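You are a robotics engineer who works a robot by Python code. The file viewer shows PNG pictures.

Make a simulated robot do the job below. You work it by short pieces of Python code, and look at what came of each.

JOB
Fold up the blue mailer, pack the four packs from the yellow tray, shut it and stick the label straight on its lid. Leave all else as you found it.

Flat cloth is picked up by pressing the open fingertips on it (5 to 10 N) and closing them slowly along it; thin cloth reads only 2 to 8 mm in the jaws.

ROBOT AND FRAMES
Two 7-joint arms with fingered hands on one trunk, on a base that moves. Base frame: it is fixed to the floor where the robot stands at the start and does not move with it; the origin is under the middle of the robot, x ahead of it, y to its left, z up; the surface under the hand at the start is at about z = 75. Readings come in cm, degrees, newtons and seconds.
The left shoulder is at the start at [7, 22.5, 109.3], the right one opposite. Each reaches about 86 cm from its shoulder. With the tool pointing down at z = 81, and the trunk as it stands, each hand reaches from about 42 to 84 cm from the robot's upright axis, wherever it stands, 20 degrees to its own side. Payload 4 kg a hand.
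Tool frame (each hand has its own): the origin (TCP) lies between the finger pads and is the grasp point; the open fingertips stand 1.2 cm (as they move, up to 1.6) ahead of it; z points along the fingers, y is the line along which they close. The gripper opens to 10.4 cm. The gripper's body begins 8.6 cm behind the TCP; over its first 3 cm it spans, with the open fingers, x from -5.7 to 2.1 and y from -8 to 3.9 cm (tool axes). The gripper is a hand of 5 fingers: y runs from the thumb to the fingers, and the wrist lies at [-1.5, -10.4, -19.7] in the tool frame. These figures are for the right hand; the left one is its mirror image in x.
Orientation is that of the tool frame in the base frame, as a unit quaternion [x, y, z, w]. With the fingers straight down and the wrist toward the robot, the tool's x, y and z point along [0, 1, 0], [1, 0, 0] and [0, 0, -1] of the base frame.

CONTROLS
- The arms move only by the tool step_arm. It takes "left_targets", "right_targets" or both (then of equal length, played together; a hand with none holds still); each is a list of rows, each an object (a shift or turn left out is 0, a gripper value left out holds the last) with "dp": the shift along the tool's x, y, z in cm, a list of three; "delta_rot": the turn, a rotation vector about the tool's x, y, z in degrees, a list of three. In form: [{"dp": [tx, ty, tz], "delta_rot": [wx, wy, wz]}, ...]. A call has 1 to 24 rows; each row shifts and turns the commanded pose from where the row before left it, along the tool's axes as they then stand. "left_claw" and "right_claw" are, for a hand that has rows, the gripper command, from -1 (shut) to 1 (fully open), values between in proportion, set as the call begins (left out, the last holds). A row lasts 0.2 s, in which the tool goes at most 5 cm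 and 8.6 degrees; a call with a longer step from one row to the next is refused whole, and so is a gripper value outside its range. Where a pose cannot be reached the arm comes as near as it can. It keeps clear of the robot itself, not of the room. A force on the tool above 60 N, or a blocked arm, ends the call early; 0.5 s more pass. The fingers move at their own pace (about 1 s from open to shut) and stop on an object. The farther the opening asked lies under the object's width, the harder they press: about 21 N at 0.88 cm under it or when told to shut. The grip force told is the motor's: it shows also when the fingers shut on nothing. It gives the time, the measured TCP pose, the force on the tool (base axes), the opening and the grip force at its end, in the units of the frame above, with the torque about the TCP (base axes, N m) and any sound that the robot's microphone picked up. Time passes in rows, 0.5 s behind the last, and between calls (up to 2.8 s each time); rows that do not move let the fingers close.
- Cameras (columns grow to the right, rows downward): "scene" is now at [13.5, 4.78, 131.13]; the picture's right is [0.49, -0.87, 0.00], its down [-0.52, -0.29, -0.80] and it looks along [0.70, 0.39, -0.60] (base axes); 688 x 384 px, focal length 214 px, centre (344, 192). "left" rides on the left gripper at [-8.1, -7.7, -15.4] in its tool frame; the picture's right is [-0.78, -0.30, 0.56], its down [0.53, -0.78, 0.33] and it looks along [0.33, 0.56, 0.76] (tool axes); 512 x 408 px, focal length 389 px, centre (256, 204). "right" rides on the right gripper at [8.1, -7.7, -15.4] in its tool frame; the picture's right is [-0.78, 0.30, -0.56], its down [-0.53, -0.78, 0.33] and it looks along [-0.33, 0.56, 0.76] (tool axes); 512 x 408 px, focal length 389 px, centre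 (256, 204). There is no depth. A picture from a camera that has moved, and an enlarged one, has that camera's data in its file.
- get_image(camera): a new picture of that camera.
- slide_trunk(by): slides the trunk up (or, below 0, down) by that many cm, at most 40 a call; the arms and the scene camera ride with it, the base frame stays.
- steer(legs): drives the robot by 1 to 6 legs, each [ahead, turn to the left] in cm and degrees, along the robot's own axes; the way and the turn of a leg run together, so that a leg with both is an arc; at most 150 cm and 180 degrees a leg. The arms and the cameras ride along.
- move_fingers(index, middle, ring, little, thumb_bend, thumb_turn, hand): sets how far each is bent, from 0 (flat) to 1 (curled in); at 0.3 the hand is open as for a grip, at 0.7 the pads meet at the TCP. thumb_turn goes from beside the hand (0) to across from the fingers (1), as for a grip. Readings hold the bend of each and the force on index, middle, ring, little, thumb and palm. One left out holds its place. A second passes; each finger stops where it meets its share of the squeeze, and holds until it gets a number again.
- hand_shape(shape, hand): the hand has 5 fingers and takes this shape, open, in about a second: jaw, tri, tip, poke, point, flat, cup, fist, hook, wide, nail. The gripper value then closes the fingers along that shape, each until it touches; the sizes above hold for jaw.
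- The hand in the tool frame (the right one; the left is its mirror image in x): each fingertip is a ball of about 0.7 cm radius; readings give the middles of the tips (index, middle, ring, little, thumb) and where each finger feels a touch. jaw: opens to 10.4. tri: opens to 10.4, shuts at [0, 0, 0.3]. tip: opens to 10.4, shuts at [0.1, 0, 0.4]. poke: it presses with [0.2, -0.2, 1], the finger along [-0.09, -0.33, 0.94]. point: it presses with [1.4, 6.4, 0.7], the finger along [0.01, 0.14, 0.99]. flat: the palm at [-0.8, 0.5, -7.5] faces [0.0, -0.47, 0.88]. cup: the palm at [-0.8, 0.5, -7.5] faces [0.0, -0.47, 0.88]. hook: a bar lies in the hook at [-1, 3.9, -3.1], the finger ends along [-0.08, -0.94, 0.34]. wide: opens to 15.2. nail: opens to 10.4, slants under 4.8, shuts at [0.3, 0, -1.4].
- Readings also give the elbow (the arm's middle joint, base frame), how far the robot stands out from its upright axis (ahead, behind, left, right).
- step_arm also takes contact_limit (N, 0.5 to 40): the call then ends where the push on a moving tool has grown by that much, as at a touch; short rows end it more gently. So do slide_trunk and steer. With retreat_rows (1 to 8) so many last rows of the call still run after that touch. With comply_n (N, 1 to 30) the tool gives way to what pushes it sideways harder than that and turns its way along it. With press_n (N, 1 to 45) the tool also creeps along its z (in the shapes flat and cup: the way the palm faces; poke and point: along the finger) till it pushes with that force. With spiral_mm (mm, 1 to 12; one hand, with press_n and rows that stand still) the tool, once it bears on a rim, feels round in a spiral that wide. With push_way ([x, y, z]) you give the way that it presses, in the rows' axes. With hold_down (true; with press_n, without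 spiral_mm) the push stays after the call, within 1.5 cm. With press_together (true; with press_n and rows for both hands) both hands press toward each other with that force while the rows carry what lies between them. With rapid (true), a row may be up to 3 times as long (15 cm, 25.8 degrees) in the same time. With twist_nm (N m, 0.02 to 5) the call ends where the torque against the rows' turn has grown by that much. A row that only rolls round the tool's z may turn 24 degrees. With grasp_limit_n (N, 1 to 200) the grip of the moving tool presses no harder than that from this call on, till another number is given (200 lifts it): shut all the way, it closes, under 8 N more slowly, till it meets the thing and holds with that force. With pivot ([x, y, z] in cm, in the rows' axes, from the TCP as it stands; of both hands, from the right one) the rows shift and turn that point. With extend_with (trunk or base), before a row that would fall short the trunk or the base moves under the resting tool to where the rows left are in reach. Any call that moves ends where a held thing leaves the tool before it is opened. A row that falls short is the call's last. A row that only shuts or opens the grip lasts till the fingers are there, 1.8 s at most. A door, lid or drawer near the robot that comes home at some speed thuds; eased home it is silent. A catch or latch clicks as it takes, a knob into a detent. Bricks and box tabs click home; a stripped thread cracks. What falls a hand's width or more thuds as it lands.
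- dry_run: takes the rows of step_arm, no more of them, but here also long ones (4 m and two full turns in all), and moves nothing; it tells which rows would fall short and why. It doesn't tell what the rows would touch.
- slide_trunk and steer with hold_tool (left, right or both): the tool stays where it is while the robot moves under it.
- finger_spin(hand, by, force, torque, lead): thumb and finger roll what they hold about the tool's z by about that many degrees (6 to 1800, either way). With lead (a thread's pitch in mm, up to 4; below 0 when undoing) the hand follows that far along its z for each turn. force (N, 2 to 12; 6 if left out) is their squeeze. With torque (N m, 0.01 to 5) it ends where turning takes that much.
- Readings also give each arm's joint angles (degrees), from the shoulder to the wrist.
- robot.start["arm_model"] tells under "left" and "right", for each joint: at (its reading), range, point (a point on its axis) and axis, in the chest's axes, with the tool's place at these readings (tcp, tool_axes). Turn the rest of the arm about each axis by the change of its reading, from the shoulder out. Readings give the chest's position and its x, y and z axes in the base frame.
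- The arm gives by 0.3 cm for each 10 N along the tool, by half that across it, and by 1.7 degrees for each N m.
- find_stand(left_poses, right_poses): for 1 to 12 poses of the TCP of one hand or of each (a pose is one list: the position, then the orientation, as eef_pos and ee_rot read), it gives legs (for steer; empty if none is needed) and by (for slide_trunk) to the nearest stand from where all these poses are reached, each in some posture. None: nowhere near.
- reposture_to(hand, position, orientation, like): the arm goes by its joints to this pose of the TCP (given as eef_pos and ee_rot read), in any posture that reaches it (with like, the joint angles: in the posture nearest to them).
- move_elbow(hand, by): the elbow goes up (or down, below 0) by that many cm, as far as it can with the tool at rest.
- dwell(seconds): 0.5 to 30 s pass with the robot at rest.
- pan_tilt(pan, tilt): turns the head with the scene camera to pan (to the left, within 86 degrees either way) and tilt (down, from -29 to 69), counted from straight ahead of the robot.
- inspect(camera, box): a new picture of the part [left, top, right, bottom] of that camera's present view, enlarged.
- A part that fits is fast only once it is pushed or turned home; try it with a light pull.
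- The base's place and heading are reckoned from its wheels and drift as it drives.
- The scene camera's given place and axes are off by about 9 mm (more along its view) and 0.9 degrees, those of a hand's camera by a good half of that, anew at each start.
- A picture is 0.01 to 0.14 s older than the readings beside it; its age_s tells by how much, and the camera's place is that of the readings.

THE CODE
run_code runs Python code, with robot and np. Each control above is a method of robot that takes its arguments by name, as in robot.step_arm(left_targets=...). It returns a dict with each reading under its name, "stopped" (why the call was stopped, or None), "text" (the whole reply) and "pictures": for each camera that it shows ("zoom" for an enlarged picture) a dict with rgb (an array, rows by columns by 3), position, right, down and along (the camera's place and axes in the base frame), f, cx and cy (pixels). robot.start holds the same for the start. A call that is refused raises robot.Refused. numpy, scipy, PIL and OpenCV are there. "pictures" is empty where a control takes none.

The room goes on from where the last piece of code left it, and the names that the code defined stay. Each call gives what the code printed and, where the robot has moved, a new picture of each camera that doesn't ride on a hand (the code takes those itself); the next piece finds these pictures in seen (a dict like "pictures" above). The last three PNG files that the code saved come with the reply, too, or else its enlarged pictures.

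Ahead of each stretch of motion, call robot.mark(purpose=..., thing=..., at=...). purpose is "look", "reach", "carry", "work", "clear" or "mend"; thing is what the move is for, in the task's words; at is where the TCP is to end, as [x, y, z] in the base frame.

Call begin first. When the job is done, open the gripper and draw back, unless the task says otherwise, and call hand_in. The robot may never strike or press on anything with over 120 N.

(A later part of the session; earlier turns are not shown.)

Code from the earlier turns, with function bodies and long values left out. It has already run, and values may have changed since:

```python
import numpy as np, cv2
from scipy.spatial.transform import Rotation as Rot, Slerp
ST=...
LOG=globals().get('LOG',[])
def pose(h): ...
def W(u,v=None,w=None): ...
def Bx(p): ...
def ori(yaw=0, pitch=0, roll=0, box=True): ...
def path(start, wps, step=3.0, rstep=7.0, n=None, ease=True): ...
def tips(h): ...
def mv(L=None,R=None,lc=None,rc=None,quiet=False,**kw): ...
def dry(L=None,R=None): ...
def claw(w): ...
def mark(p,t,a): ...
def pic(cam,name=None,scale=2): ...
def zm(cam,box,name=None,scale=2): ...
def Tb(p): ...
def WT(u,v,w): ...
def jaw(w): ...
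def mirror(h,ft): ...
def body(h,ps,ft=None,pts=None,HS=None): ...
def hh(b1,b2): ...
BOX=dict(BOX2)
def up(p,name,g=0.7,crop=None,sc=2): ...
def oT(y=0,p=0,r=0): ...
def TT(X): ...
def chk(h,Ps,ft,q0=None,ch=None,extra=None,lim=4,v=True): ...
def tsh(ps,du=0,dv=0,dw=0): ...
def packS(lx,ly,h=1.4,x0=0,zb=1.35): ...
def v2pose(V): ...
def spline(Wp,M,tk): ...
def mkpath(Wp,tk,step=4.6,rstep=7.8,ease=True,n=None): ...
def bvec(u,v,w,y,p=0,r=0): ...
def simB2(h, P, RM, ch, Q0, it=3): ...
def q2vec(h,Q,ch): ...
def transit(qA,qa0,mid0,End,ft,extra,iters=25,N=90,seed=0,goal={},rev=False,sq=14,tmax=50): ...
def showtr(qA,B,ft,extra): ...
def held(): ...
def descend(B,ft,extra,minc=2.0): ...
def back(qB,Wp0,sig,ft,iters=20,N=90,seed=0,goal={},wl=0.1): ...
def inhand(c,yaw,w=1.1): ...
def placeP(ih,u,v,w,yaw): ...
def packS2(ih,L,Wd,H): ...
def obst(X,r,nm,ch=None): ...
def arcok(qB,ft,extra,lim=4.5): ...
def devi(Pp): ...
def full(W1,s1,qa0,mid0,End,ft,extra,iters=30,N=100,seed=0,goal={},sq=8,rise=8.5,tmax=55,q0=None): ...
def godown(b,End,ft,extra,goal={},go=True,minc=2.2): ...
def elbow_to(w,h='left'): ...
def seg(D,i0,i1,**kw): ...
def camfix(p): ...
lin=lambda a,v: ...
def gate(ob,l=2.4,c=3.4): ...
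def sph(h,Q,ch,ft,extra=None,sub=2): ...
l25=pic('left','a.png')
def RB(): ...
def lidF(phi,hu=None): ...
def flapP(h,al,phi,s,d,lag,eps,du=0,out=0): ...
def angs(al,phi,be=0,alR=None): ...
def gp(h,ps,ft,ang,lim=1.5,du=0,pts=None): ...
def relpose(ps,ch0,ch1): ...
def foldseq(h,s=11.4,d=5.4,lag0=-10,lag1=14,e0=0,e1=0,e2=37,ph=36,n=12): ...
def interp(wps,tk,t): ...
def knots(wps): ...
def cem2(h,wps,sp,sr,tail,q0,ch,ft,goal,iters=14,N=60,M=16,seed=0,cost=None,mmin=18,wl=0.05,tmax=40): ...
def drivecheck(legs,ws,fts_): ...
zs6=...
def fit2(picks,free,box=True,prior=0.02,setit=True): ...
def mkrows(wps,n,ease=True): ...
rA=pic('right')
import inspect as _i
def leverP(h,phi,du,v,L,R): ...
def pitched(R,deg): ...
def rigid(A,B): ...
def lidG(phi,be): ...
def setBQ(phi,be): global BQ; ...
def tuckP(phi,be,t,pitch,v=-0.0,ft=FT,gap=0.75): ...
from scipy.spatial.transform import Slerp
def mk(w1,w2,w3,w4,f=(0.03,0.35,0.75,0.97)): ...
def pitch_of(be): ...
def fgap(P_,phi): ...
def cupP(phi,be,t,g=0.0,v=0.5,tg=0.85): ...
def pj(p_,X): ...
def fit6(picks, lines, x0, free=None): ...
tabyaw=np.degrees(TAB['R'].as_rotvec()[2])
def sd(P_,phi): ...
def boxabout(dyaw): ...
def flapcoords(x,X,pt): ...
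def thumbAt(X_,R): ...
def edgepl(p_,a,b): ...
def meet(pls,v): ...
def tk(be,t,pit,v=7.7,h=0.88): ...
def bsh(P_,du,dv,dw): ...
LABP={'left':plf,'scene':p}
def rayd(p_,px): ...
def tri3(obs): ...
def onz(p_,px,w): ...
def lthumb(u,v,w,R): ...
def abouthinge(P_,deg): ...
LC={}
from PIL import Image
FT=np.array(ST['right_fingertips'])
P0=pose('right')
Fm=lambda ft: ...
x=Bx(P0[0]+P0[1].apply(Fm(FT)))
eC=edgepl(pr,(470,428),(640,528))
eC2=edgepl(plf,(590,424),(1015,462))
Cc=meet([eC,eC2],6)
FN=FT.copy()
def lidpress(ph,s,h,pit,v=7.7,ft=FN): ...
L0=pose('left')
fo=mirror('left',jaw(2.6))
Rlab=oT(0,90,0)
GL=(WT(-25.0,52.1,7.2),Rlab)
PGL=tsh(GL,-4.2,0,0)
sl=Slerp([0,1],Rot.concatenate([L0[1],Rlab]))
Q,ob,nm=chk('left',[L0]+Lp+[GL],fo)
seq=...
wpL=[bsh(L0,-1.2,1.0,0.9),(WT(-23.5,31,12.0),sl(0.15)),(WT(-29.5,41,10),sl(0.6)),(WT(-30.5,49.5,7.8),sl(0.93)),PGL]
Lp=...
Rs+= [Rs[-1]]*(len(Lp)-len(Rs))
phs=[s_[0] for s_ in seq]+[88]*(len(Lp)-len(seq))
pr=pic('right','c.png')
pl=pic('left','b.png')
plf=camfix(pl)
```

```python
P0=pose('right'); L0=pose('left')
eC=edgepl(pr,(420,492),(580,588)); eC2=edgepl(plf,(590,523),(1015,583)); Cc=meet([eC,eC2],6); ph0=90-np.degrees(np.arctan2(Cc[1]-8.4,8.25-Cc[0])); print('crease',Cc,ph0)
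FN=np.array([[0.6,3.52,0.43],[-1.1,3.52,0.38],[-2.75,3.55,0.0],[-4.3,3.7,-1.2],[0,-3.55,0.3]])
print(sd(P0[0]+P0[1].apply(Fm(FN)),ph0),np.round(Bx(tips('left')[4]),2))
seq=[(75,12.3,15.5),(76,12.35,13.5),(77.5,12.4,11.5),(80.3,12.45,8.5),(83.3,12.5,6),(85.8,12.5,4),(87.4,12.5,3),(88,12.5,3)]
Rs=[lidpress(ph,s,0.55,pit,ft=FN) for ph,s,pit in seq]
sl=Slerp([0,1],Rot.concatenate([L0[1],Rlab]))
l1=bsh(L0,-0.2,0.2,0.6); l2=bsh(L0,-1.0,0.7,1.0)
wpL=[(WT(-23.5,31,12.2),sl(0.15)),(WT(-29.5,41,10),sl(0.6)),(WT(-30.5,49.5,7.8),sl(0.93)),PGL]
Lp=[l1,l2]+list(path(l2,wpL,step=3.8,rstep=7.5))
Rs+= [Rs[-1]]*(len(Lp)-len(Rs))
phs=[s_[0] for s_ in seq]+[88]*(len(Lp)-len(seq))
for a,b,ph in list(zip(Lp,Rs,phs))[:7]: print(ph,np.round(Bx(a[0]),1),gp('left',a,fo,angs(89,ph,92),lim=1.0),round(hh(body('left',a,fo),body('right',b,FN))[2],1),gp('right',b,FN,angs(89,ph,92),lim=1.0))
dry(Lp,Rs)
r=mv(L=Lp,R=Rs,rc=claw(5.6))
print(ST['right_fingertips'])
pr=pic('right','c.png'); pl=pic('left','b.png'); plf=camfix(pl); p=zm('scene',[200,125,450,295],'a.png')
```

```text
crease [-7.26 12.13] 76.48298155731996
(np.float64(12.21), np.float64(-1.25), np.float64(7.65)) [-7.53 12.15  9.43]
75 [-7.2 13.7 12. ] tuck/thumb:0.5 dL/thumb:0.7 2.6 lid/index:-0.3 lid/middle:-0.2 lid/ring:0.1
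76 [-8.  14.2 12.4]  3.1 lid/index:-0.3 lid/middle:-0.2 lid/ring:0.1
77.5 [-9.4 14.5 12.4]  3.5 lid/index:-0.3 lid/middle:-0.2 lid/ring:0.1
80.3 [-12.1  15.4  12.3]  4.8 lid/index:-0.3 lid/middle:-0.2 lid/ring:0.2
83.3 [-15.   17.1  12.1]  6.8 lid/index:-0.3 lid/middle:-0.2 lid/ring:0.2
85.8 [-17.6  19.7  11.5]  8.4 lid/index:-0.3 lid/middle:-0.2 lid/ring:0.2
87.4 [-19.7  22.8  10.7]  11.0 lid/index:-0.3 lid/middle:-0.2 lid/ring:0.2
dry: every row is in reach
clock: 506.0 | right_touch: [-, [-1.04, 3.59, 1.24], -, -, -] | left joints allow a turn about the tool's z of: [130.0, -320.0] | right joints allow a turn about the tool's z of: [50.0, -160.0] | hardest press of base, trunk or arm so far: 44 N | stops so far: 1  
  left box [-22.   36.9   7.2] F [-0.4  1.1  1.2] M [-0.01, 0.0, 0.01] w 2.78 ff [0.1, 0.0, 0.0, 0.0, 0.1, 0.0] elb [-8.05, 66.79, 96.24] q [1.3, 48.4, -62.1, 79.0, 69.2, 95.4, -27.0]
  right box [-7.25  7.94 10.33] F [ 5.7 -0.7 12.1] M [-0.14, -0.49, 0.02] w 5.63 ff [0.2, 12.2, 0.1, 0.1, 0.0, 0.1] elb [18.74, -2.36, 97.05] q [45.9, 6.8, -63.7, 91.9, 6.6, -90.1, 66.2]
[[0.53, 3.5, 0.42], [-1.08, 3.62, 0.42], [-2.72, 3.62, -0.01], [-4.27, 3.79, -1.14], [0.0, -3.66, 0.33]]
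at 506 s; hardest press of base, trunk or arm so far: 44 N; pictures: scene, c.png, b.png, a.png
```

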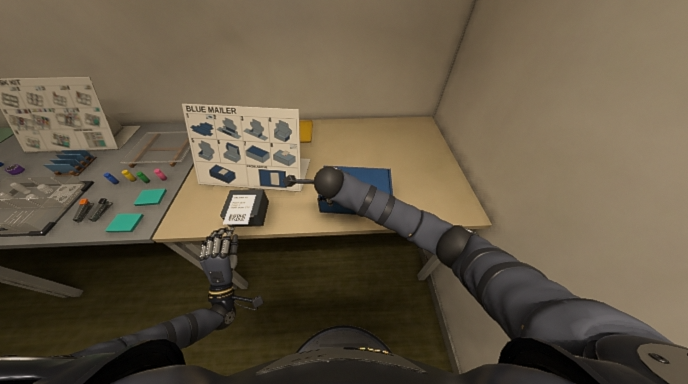

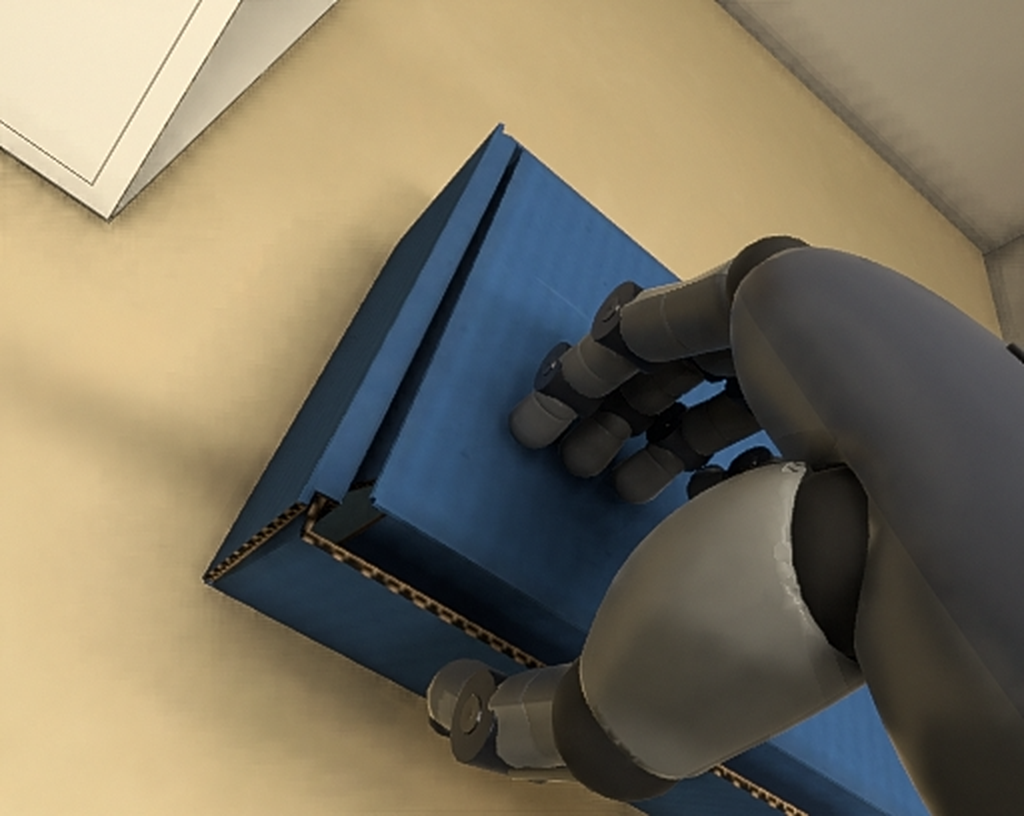

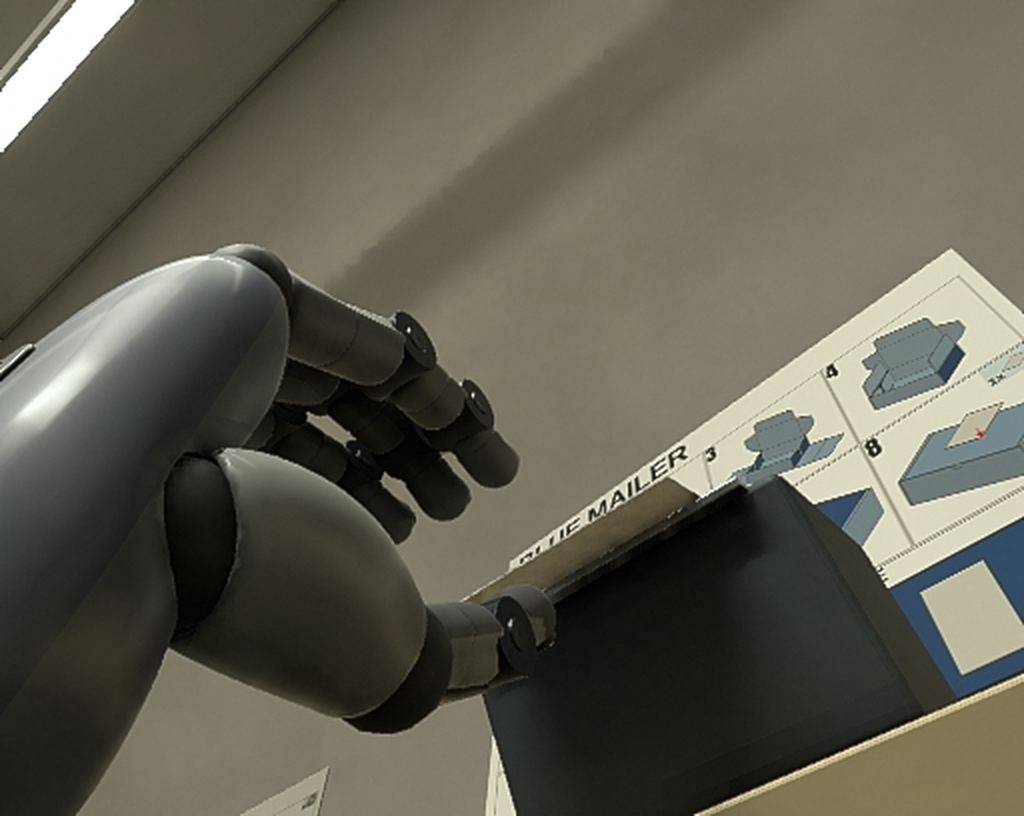

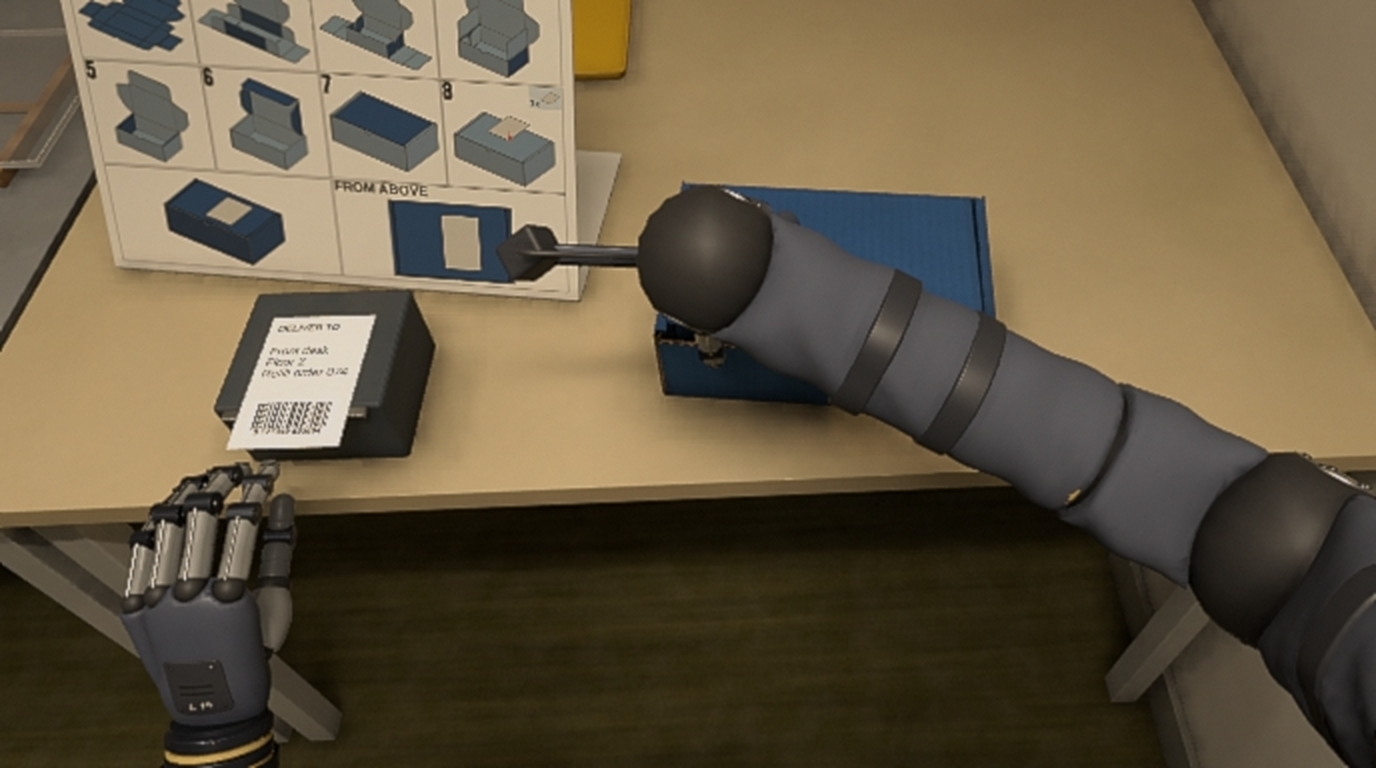

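```python
P0=pose('right'); print('touch',np.round(Bx(P0[0]+P0[1].apply(ST['right_touch'][1])),2))
def onv(p_,px,v):
    o,d=rayd(p_,px); O=Bx(o); D=Bx(o+d)-O; return O+D*((v-O[1])/D[1])
for nm_,px in [('wall outer front',(301,501)),('wall inner front',(340,501)),('wall outer back',(501,124)),('F top left',(305,535)),('F top',(535,664)),('F top r',(790,808))]:
    print(nm_,np.round(Bx(onz(pr,px,8.4)),2))
print('F bottom',np.round(Bx(onz(pr,(207,582),0)),2))
for nm_,px in [('lid back',(522,148)),('lid front',(372,500)),('lid mid',(440,335))]:
    print(nm_,[np.round(Bx(onz(pr,px,w)),2) for w in (8.5,9.0,9.5)])
zr=zm('right',[90,200,300,370],'a.png'); zs=zm('scene',[305,155,405,220],'b.png')
```

```text
touch [-3.59  6.89  9.34]
wall outer front [-8.14 12.51  8.4 ]
wall inner front [-7.66 11.7   8.4 ]
wall outer back [ 8.09 12.24  8.4 ]
F top left [-8.8  12.09  8.4 ]
F top [-8.86  5.46  8.4 ]
F top r [-8.98 -4.16  8.4 ]
F bottom [-7.93 12.27  0.  ]
lid back [array([ 7.64, 11.21,  8.5 ]), array([ 6.9 , 11.35,  9.  ]), array([ 6.17, 11.49,  9.5 ])]
lid front [array([-7.27, 11.04,  8.5 ]), array([-7.54, 11.18,  9.  ]), array([-7.81, 11.33,  9.5 ])]
lid mid [array([-1.77, 11.16,  8.5 ]), array([-2.21, 11.31,  9.  ]), array([-2.65, 11.45,  9.5 ])]
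at 506 s; hardest press of base, trunk or arm so far: 44 N; pictures: a.png, b.png
```

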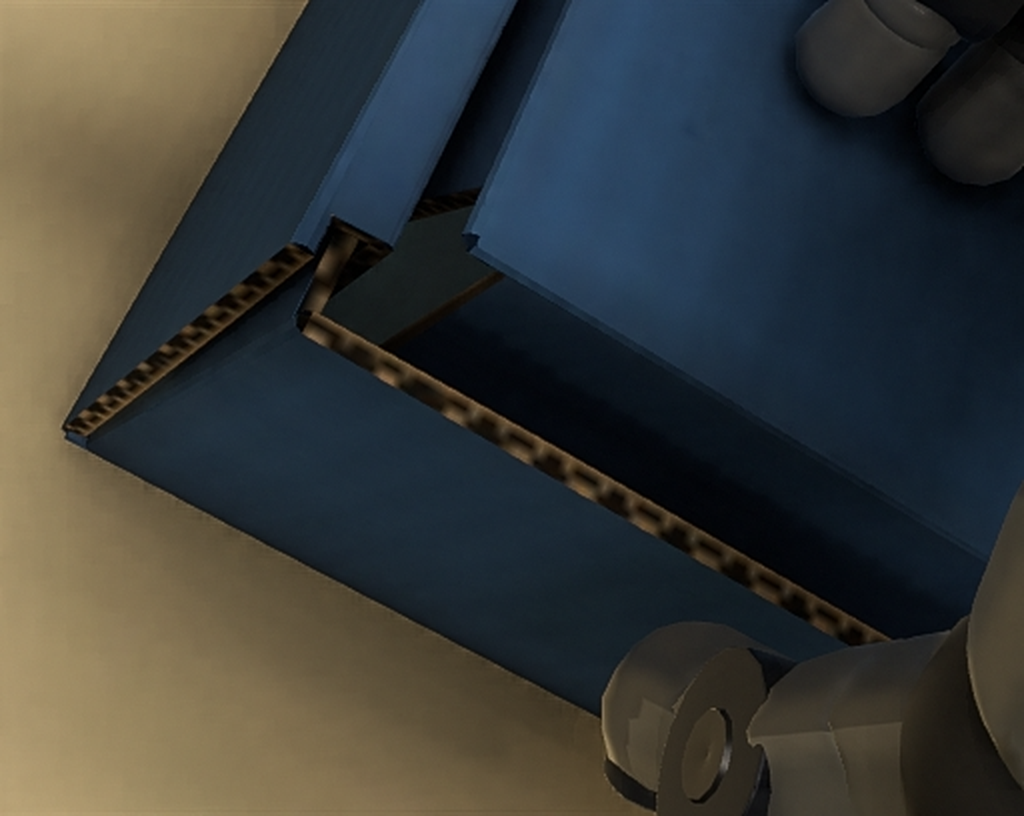

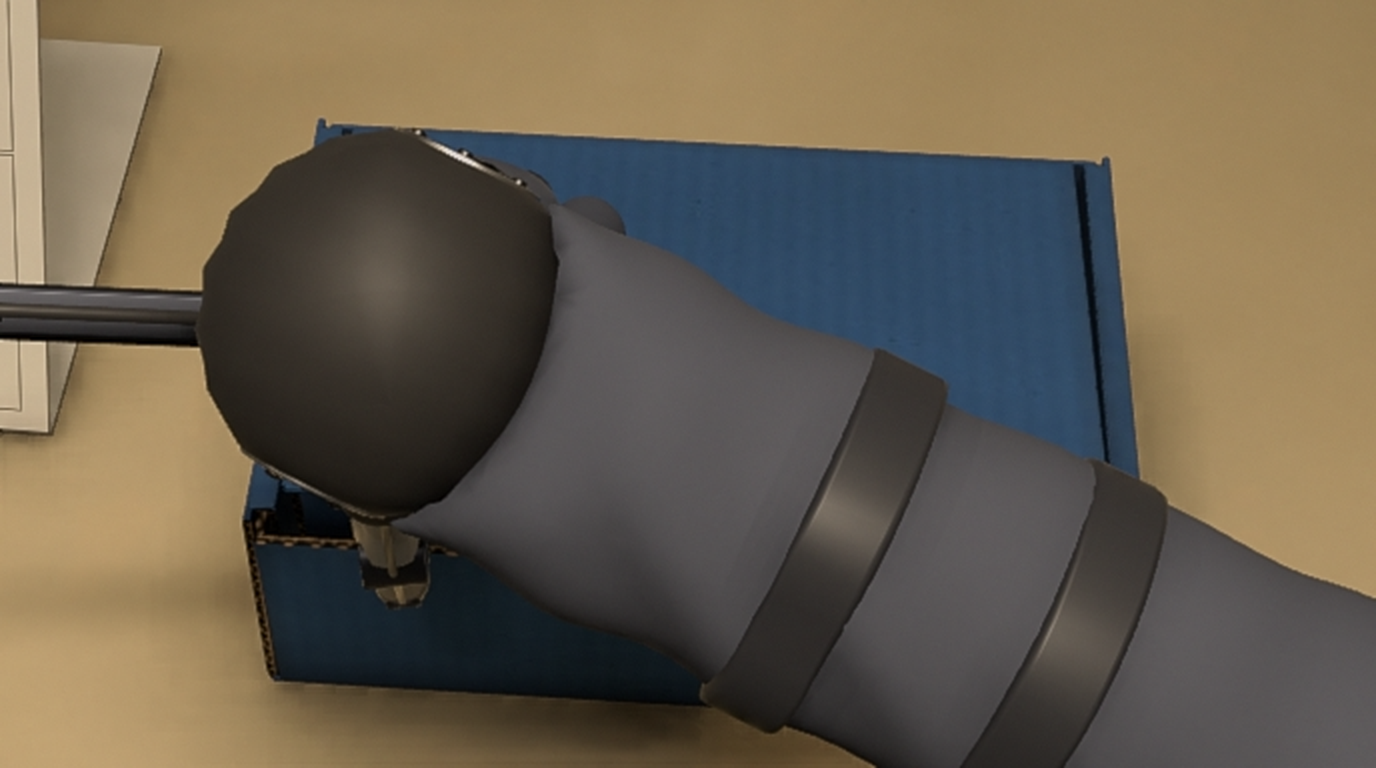

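```python
X,e=tri3([(pr,(372,500)),(zs,(282,481))]); print('lid front corner',np.round(Bx(X),2),e)
X,e=tri3([(pr,(301,501)),(zs,(247,510))]); print('wall outer front',np.round(Bx(X),2),e)
for k in ['KP','G','FG','AP']:
    print(k,str(globals()[k])[:1500])
sv=dict(BOX)
ps=LABP['scene']
for c,yw,pts in [((-15.26,14.61),-5.27,[(560,372),(630,375),(669,405),(722,407),(758,452),(656,449)]),((-12.55,13.3),-2.9,[(575,354),(644,356),(690,387),(740,389),(775,434),(675,430)])]:
    BOX['c']=WT(c[0],c[1],0); BOX['yaw']=tabyaw+yw
    print([np.round(Bx(onz(ps,px,w))[:2],2).tolist() for px,w in zip(pts,(5,5,4.5,4.5,2.2,2.2))])
BOX.update(sv)
```

```text
lid front corner [-8.09 11.48 10.2 ] [0.09, 0.09]
wall outer front [-8.35 12.57  9.1 ] [0.13, 0.13]
KP {'red0': (array([88.48, 45.11, 76.59]), Rotation.from_matrix(array([[-0.1 ,  0.99, -0.1 ],
                            [ 1.  ,  0.1 , -0.01],
                            [-0.  , -0.1 , -0.99]]))), 'red90': (array([88.48, 45.11, 76.59]), Rotation.from_matrix(array([[ 1. ,  0.1,  0. ],
                            [ 0.1, -1. ,  0. ],
                            [ 0. ,  0. , -1. ]]))), 'green': (array([89.34, 51.72, 76.29]), Rotation.from_matrix(array([[ 1. ,  0.1,  0. ],
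                            [ 0.1, -1. ,  0. ],
                            [ 0. ,  0. , -1. ]]))), 'white': (array([84.78, 62.33, 76.59]), Rotation.from_matrix(array([[ 1. ,  0.1,  0. ],
                            [ 0.1, -1. ,  0. ],
                            [ 0. ,  0. , -1. ]]))), 'black': (array([92.1 , 64.55, 76.59]), Rotation.from_matrix(array([[-0.1 ,  0.99, -0.1 ],
                            [ 1.  ,  0.1 , -0.01],
                            [-0.  , -0.1 , -0.99]]))), 'boxR': (array([39.56, 14.6 , 76.49]), Rotation.from_matrix(array([[ 1.  ,  0.02,  0.  ],
                            [ 0.02, -1.  ,  0.  ],
                            [ 0.  ,  0.  , -1.  ]]))), 'boxL': (array([37.39, 25.57, 76.49]), Rotation.from_matrix(array([[ 1.  ,  0.02,  0.  ],
                            [ 0.02, -1.  ,  0.  ],
                            [ 0.  ,  0.  , -1.  ]]))), 'box0': (array([39.46, 20.6 , 76.49]), Rotation.from_matrix(array([[-0.02,  1.  , -0.09],
                            [ 1.  ,  0.02, -0.  ],
         
G {'gFL': [({'position': array([ 19.52,  12.53, 131.33]), 'right': array([ 0.21, -0.87,  0.45]), 'down': array([-0.61, -0.48, -0.64]), 'along': array([ 0.77, -0.13, -0.63]), 'f': 1652.0, 'cx': 1088.0, 'cy': 718.2, 'age_s': 0.061, 'rgb': array([[[190, 181, 156],
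        [192, 180, 156],
        [193, 180, 156],
        ...,
        [141, 126, 104],
        [142, 125, 104],
        [144, 127, 104]],

       [[191, 180, 156],
        [193, 181, 157],
        [193, 181, 157],
        ...,
        [142, 126, 103],
        [143, 127, 104],
        [142, 126, 103]],

       [[192, 180, 156],
        [193, 180, 157],
        [193, 180, 157],
        ...,
        [140, 125, 101],
        [141, 126, 102],
        [140, 126, 101]],

       ...,

       [[123, 104,  72],
        [121, 103,  70],
        [122, 104,  71],
        ...,
        [168, 147, 103],
        [169, 149, 104],
        [170, 149, 105]],

       [[123, 105,  72],
        [121, 103,  70],
        [123, 105,  73],
        ...,
        [168, 147, 102],
        [170, 150, 105],
        [169, 149, 104]],

       [[121, 104,  70],
        [121, 103,  70],
        [123, 105,  72],
        ...,
        [168, 148, 103],
        [169, 149, 104],
        [169, 149, 103]]], shape=(408, 512, 3), dtype=uint8), 'raw': {'position': array([ 19.34,  12.52, 131.74]), 'right': array([ 0.21, -0.87,  0.45]), 'down': array([-0.6 , -0.48, -0.64]), 'along': array([ 0.77, -0.14, -0.63]), 'f': 1652.0, 'cx': 1088.0, 'cy': 718.2, 'age_s': 0.061, 'r
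FG {'c': np.float64(15.009941058239093), 'x': array([  30.63,   37.67,   16.88,  -88.49,    0.01,    1.95,   23.68,   30.04,   26.02,  -86.49,   16.23,   13.69,   16.13,   18.87,   32.56,  -79.72,   12.49,
         13.75,   50.13,   21.76,  -23.7 ,  111.22,   50.1 ,  -85.78,    4.5 ,  -25.64,    8.86,   26.61, -109.76,   19.68,   -0.37]), 'Wa': array([[ 30.63,  37.67,  16.88, -88.49,   0.01,   1.95],
       [ 23.68,  30.04,  26.02, -86.49,  16.23,  13.69],
       [ 16.13,  18.87,  32.56, -79.72,  12.49,  13.75]]), 't1': array([0.  , 0.46, 1.  ]), 'qa': array([ 50.13,  21.76, -23.7 , 111.22,  50.1 , -85.78,   4.5 ]), 'Wp': array([[ -12.33,   -2.76,   47.8 , -110.45,   18.99,    0.92],
       [ -25.64,    8.86,   26.61, -109.76,   19.68,   -0.37],
       [ -20.77,   21.12,   10.37,  -96.45,    0.01,    1.95],
       [ -20.77,   21.12,    1.87,  -96.45,    0.01,    1.95]]), 'tk': array([0.  , 0.42, 0.78, 1.  ]), 'Vs': array([[  30.63,   37.67,   16.88,  -88.49,    0.01,    1.95],
       [  28.89,   35.97,   19.43,  -88.28,    5.9 ,    6.07],
       [  27.18,   34.16,   21.8 ,  -87.85,   10.99,    9.75],
       [  25.51,   32.26,   23.95,  -87.25,   14.64,   12.47],
       [  23.87,   30.27,   25.82,  -86.57,   16.21,   13.67],
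       [  22.26,   28.19,   27.47,  -85.73,   16.2 ,   13.71],
       [  20.69,   26.01,   29.  ,  -84.57,   16.01,   13.73],
       [  19.14,   23.72,   30.38,  -83.16,   15.46,   13.74],
       [  17.62,   21.34,   31.58,  -81.52,   14.35,   13.75],
       
AP {'left': (np.float64(4.455207932159114), array([[  0.  ,   0.  ,   0.  ,   0.  ,   0.  ,   0.  ],
       [  3.84,  -0.1 ,  -1.39, -12.68,   1.9 , -22.39],
       [  0.  ,   0.  ,   0.  ,   0.  ,   0.  ,   0.  ]]), [(array([ 30.23,  31.58, 103.68]), Rotation.from_matrix(array([[ 0.79,  0.61,  0.02],
                            [ 0.59, -0.75, -0.3 ],
                            [-0.17,  0.25, -0.95]]))), (array([44.98, 41.85, 96.  ]), Rotation.from_matrix(array([[ 0.01,  0.98,  0.21],
                            [ 0.13,  0.21, -0.97],
                            [-0.99,  0.04, -0.13]]))), (array([47.44, 41.37, 94.68]), Rotation.from_matrix(array([[-0.05,  0.92,  0.38],
                            [-0.  ,  0.38, -0.92],
                            [-1.  , -0.05, -0.02]])))], array([[ 49.77,  55.99, -45.23, 121.36,  86.  , -53.81,   7.31],
       [ 45.87,  57.38, -43.43, 117.37,  90.85, -49.28,   4.81],
       [ 42.25,  57.94, -41.66, 113.36,  95.99, -45.55,   2.41],
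       [ 38.86,  57.8 , -39.84, 109.46, 101.15, -42.58,   0.26],
       [ 35.71,  57.06, -37.95, 105.75, 106.06, -40.21,  -1.44],
       [ 32.81,  55.87, -36.03, 102.31, 110.54, -38.26,  -2.54],
       [ 30.18,  54.34, -34.18,  99.22, 114.47, -36.5 ,  -2.96],
       [ 27.85,  52.62, -32.5 ,  96.54, 117.86, -34.71,  -2.69],
       [ 25.79,  50.79, -31.04,  94.31, 120.74, -32.72,  -1.77],
       [ 23.96,  48.94, -29.87,  92.57, 123.19, -30.4 ,  -0.26],
       [ 22.35,  47.11, -29.03,  91.34, 125.27, -27.64,   1.78],
  
[[4.56, 7.91], [4.52, 2.16], [1.93, -1.09], [1.93, -5.35], [-0.71, -8.38], [-0.82, -0.18]]
[[4.11, 7.73], [3.93, 1.97], [1.01, -1.77], [0.83, -5.84], [-2.0, -8.71], [-1.66, -0.57]]
at 506 s; hardest press of base, trunk or arm so far: 44 N; pictures: none, as the robot has not moved
```

```python
def short(v):
    if isinstance(v,dict): return {k:short(x) for k,x in v.items() if k not in ('rgb','raw')} if 'rgb' not in v else 'PIC'
    if isinstance(v,np.ndarray): return np.round(v,2).tolist() if v.size<=16 else 'arr%s'%(v.shape,)
    if isinstance(v,(list,tuple)): return [short(x) for x in v[:8]]
    return v if isinstance(v,(int,float,str)) else type(v).__name__
import types
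names=[k for k,v in globals().items() if not callable(v) and not isinstance(v,types.ModuleType) and not k.startswith('__')]
print([k for k in names if isinstance(globals()[k],dict) and 'rgb' in globals()[k]])
for k in names:
    s=str(short(globals()[k]))
    if 'red' in s or 'red' in k.lower() or 'pack' in k.lower(): print(k,s[:600])
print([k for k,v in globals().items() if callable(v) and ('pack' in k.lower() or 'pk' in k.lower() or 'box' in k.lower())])
print(names[-230:])
```

```text
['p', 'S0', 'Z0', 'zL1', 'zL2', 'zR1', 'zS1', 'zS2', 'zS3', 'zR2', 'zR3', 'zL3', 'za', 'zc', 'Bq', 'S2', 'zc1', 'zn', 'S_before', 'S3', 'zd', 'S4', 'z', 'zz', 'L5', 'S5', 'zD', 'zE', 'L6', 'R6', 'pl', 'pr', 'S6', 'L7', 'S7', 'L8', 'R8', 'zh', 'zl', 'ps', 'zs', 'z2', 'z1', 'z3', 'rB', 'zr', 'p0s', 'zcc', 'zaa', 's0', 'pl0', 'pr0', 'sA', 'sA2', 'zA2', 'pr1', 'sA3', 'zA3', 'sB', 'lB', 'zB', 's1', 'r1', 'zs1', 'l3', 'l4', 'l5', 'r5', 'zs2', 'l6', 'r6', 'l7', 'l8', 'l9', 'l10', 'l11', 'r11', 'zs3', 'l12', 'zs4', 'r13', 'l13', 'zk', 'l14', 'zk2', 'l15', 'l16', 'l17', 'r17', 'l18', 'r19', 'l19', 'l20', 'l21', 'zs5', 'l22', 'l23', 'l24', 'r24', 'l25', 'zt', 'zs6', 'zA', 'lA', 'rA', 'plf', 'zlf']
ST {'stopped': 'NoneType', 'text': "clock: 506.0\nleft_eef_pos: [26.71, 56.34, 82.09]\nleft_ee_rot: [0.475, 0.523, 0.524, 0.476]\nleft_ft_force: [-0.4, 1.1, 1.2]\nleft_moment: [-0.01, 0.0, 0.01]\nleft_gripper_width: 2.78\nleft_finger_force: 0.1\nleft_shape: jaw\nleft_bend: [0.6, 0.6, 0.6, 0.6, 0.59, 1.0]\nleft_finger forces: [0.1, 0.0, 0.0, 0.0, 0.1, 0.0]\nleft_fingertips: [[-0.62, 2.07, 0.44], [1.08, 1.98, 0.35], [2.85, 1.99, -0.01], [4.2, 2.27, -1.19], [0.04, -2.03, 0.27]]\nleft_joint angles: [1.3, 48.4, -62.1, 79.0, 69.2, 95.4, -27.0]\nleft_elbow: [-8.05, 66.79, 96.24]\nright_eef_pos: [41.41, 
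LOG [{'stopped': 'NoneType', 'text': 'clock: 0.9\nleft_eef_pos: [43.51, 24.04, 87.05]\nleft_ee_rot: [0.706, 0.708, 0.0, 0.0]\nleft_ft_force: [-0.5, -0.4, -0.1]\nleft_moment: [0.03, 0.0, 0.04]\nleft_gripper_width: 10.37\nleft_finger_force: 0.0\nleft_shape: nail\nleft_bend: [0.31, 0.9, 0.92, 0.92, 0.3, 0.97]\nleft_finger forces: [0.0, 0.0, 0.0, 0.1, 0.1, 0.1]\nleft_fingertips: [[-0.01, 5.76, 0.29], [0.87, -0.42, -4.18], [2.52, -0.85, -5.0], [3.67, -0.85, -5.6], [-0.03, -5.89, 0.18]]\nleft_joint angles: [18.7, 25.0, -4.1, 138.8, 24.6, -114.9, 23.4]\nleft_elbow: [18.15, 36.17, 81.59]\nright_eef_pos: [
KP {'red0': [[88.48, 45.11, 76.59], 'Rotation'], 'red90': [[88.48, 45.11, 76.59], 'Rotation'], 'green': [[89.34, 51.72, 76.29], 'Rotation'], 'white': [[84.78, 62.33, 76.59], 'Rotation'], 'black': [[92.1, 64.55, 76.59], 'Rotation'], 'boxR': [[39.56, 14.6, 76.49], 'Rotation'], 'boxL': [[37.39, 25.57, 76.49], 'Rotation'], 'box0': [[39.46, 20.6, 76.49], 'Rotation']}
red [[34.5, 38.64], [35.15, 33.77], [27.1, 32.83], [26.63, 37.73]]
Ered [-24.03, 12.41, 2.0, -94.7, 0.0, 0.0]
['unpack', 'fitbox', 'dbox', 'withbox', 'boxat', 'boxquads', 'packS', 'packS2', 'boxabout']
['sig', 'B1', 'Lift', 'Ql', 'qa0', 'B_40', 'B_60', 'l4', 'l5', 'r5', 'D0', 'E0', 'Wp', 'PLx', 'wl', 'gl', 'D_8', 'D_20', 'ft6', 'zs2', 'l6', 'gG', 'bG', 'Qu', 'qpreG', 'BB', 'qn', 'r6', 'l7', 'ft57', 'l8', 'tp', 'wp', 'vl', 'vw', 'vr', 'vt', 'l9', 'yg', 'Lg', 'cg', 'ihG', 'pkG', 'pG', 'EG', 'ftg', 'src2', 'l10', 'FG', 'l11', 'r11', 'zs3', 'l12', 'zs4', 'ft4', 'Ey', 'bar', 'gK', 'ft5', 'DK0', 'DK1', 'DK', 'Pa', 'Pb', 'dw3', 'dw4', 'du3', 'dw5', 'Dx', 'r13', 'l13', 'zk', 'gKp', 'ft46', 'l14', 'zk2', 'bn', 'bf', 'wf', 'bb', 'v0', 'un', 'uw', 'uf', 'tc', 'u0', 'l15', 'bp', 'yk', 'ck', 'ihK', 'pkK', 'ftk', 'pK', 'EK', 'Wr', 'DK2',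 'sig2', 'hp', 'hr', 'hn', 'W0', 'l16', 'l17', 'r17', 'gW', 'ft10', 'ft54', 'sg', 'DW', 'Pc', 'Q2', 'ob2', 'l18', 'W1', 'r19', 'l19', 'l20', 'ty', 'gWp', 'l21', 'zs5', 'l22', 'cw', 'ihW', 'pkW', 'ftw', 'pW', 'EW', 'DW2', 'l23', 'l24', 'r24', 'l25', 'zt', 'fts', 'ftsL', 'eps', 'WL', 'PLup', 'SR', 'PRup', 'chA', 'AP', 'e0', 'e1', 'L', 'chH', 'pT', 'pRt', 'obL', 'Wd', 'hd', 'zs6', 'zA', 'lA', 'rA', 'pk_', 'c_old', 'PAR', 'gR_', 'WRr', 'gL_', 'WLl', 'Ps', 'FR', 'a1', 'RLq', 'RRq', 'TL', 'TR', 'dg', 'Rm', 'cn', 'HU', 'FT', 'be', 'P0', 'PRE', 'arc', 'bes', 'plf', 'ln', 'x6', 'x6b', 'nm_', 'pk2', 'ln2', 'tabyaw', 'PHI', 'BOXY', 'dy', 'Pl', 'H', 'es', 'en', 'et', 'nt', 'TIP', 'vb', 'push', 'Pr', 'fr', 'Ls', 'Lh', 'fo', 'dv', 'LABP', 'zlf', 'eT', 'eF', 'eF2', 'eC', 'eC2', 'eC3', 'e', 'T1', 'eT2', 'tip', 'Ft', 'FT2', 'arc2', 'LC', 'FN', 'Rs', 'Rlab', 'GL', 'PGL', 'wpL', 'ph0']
at 506 s; hardest press of base, trunk or arm so far: 44 N; pictures: none, as the robot has not moved
```

```python
for k in ['Lg','cg','yg','EG','EK','EW','ck','cw','bn','bf','wf','bb','un','uw','uf','tc','hp','hr','hn','gG','gK','gKp','gW','gWp','ty','green','white','black','vl','vw','vr','vt']:
    if k in globals(): print(k,str(short(globals()[k]))[:400])
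for k in ['pkG','pkK','pkW']:
    v=globals()[k]
    try:
        a=np.array(v[0]) if isinstance(v,(list,tuple)) else np.array(v); print(k,a.shape,np.round(a.min(0),2),np.round(a.max(0),2))
    except Exception as e: print(k,e)
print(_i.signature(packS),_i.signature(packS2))
for nm_,fn in (('zs6','a.png'),('l23','b.png'),('r24','c.png')):
    up(globals()[nm_],fn,0.7)
```

```text
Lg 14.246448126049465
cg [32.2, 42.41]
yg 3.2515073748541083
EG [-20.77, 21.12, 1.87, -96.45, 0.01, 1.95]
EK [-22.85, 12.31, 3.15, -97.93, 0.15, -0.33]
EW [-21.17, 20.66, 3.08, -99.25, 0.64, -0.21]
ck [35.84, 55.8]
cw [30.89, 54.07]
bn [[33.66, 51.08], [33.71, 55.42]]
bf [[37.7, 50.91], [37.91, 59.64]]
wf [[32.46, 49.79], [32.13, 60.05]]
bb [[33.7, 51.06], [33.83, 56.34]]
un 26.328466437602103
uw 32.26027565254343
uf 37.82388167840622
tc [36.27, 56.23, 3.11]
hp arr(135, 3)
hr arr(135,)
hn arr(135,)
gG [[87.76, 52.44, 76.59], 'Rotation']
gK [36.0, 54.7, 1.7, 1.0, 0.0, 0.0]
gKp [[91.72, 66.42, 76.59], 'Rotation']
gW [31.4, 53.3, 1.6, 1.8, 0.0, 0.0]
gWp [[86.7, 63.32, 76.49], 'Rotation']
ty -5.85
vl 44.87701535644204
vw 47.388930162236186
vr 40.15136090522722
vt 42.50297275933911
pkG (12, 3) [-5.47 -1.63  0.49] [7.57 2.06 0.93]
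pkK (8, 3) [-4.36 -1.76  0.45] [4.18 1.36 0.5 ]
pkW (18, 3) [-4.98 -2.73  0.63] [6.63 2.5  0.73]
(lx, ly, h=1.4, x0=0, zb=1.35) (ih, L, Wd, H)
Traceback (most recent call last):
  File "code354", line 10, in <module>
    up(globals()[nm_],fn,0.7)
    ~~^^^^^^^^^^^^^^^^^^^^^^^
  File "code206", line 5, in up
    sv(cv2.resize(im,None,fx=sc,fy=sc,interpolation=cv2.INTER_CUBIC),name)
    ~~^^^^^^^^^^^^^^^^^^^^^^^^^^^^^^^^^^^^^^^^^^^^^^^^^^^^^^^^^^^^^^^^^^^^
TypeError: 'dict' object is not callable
at 506 s; hardest press of base, trunk or arm so far: 44 N; pictures: none, as the robot has not moved
```

```python
def sv(im,name): Image.fromarray(np.ascontiguousarray(im).astype(np.uint8)).save(name)
for k in ['pkG','pkW','pkK']:
    v=globals()[k]; print(k,np.round(v[0][[0,-1]],2),np.round(v[1][:1],2) if isinstance(v,(list,tuple)) else '')
for k in ['ihG','ihW','ihK']: print(k,short(globals()[k]))
for nm_,fn in (('l12','a.png'),('l23','b.png'),('r24','c.png')):
    up(globals()[nm_],fn,0.7)
```

```text
pkG [[-5.37  2.06  0.49]
 [ 7.47 -1.63  0.93]] [0.75]
pkW [[-4.64  2.5   0.73]
 [ 6.28 -2.73  0.63]] [0.75]
pkK [[-4.21  1.36  0.5 ]
 [ 4.03 -1.76  0.45]] [0.75]
ihG [[1.05, 0.22, 0.71], 'Rotation']
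ihW [[0.82, -0.12, 0.68], 'Rotation']
ihK [[-0.09, -0.2, 0.47], 'Rotation']
at 506 s; hardest press of base, trunk or arm so far: 44 N; pictures: a.png, b.png, c.png
```

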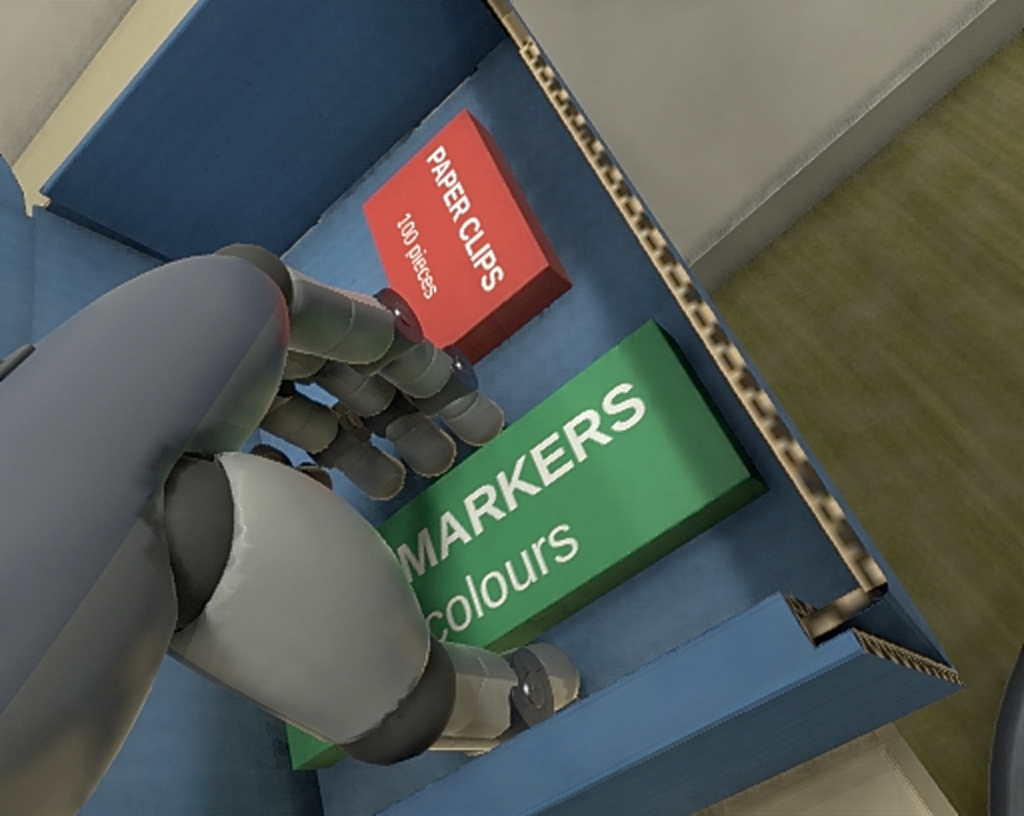

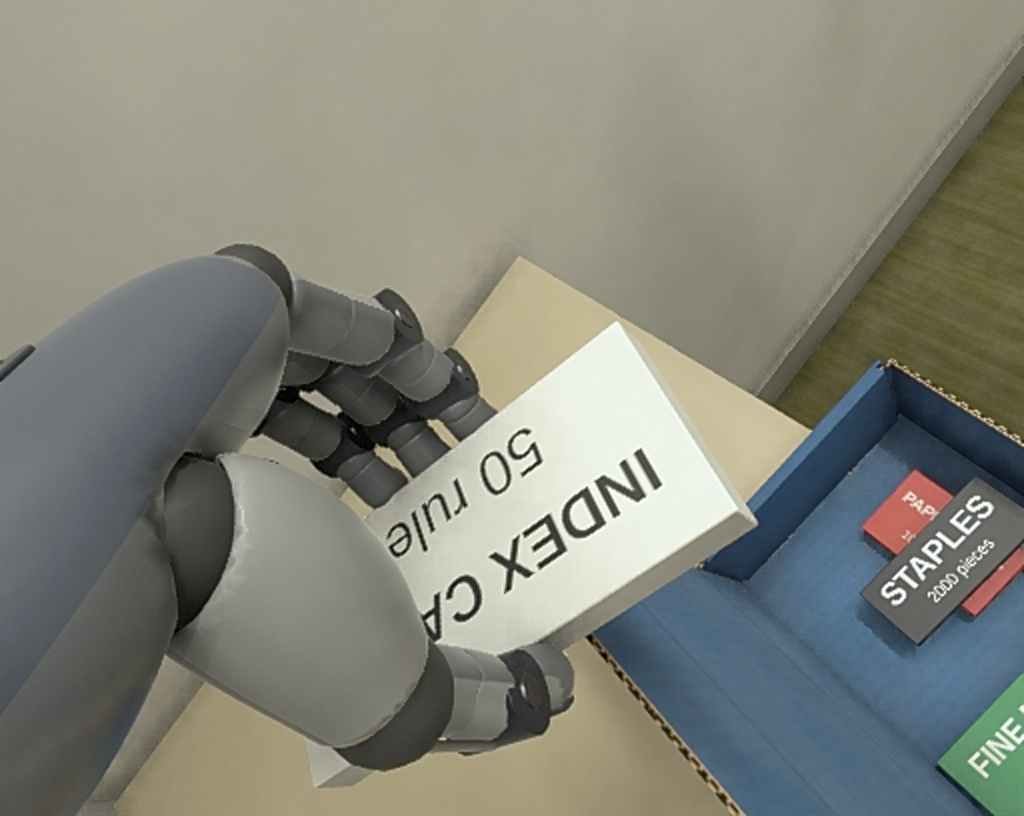

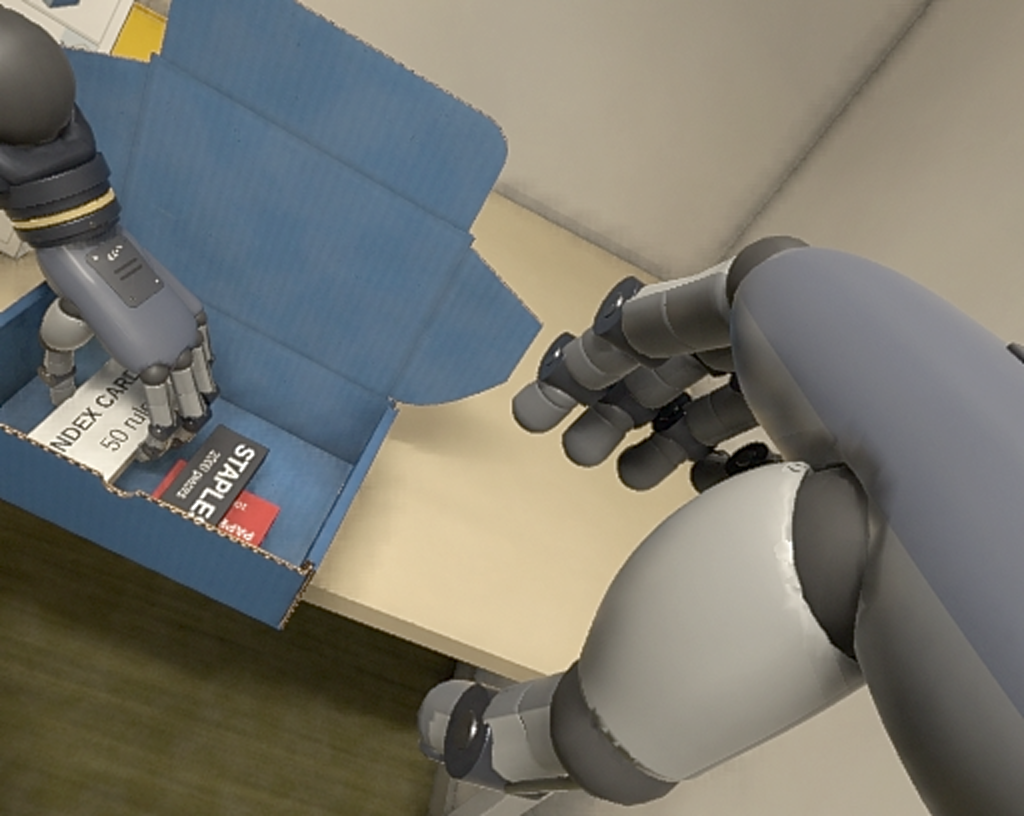

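```python
def camat(clock,h,ref):
    e=min(LOG,key=lambda r_:abs(r_.get('clock',-9)-clock) if r_.get('clock') is not None and h+'_eef_pos' in r_ else 1e9)
    Pn=(np.array(e[h+'_eef_pos']),Rot.from_quat(e[h+'_ee_rot'])); Pc_=pose(h); D=Pn[1]*Pc_[1].inv()
    c=dict(ref); c['position']=Pn[0]+D.apply(np.array(ref['position'])-Pc_[0])
    for k in ('right','down','along'): c[k]=D.apply(np.array(ref[k]))
    print(e['clock']); return c
Bsave=dict(BOX)
c481=camat(481.5,'right',pr)
BOX['c']=WT(-12.57,13.5,0); BOX['yaw']=tabyaw-2.83
print('floor back line',[np.round(Bx(onz(c481,px,0.25)),2) for px in ((40,612),(300,722),(443,777))])
for w in (1.8,2.0,2.2): print(w,'green back',[np.round(Bx(onz(c481,px,w)),2) for px in ((108,646),(206,686))])
print('white back',[np.round(Bx(onz(c481,px,3.5)),2) for px in ((106,655),(226,706))])
c480=camat(480.2,'right',pr)
BOX['c']=WT(-16.16,13.24,0); BOX['yaw']=tabyaw-13.12
print('floor back line',[np.round(Bx(onz(c480,px,0.25)),2) for px in ((68,588),(415,812))])
print('green back',[np.round(Bx(onz(c480,px,2.0)),2) for px in ((146,637),(229,692))])
BOX.update(Bsave)
print('planned green centre',np.round(np.array([-20.77,21.12])+Rot.from_euler('z',0,degrees=True).apply([0,0,0])[:2],2))
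up(zs6,'a.png',0.7); up(rA,'b.png',0.7); up(l25,'c.png',0.7)
```

```text
481.5
floor back line [array([ 7.64, 10.51,  0.25]), array([ 7.54, -3.01,  0.25]), array([  7.77, -12.1 ,   0.25])]
1.8 green back [array([6.49, 7.36, 1.8 ]), array([6.51, 2.6 , 1.8 ])]
2.0 green back [array([6.38, 7.39, 2.  ]), array([6.4 , 2.65, 2.  ])]
2.2 green back [array([6.27, 7.41, 2.2 ]), array([6.28, 2.7 , 2.2 ])]
white back [array([5.12, 7.46, 3.5 ]), array([5.03, 1.86, 3.5 ])]
480.2
floor back line [array([ 7.72, 11.65,  0.25]), array([ 7.53, -9.27,  0.25])]
green back [array([6.65, 7.45, 2.  ]), array([6.55, 2.83, 2.  ])]
planned green centre [-20.77  21.12]
at 506 s; hardest press of base, trunk or arm so far: 44 N; pictures: a.png, b.png, c.png
```

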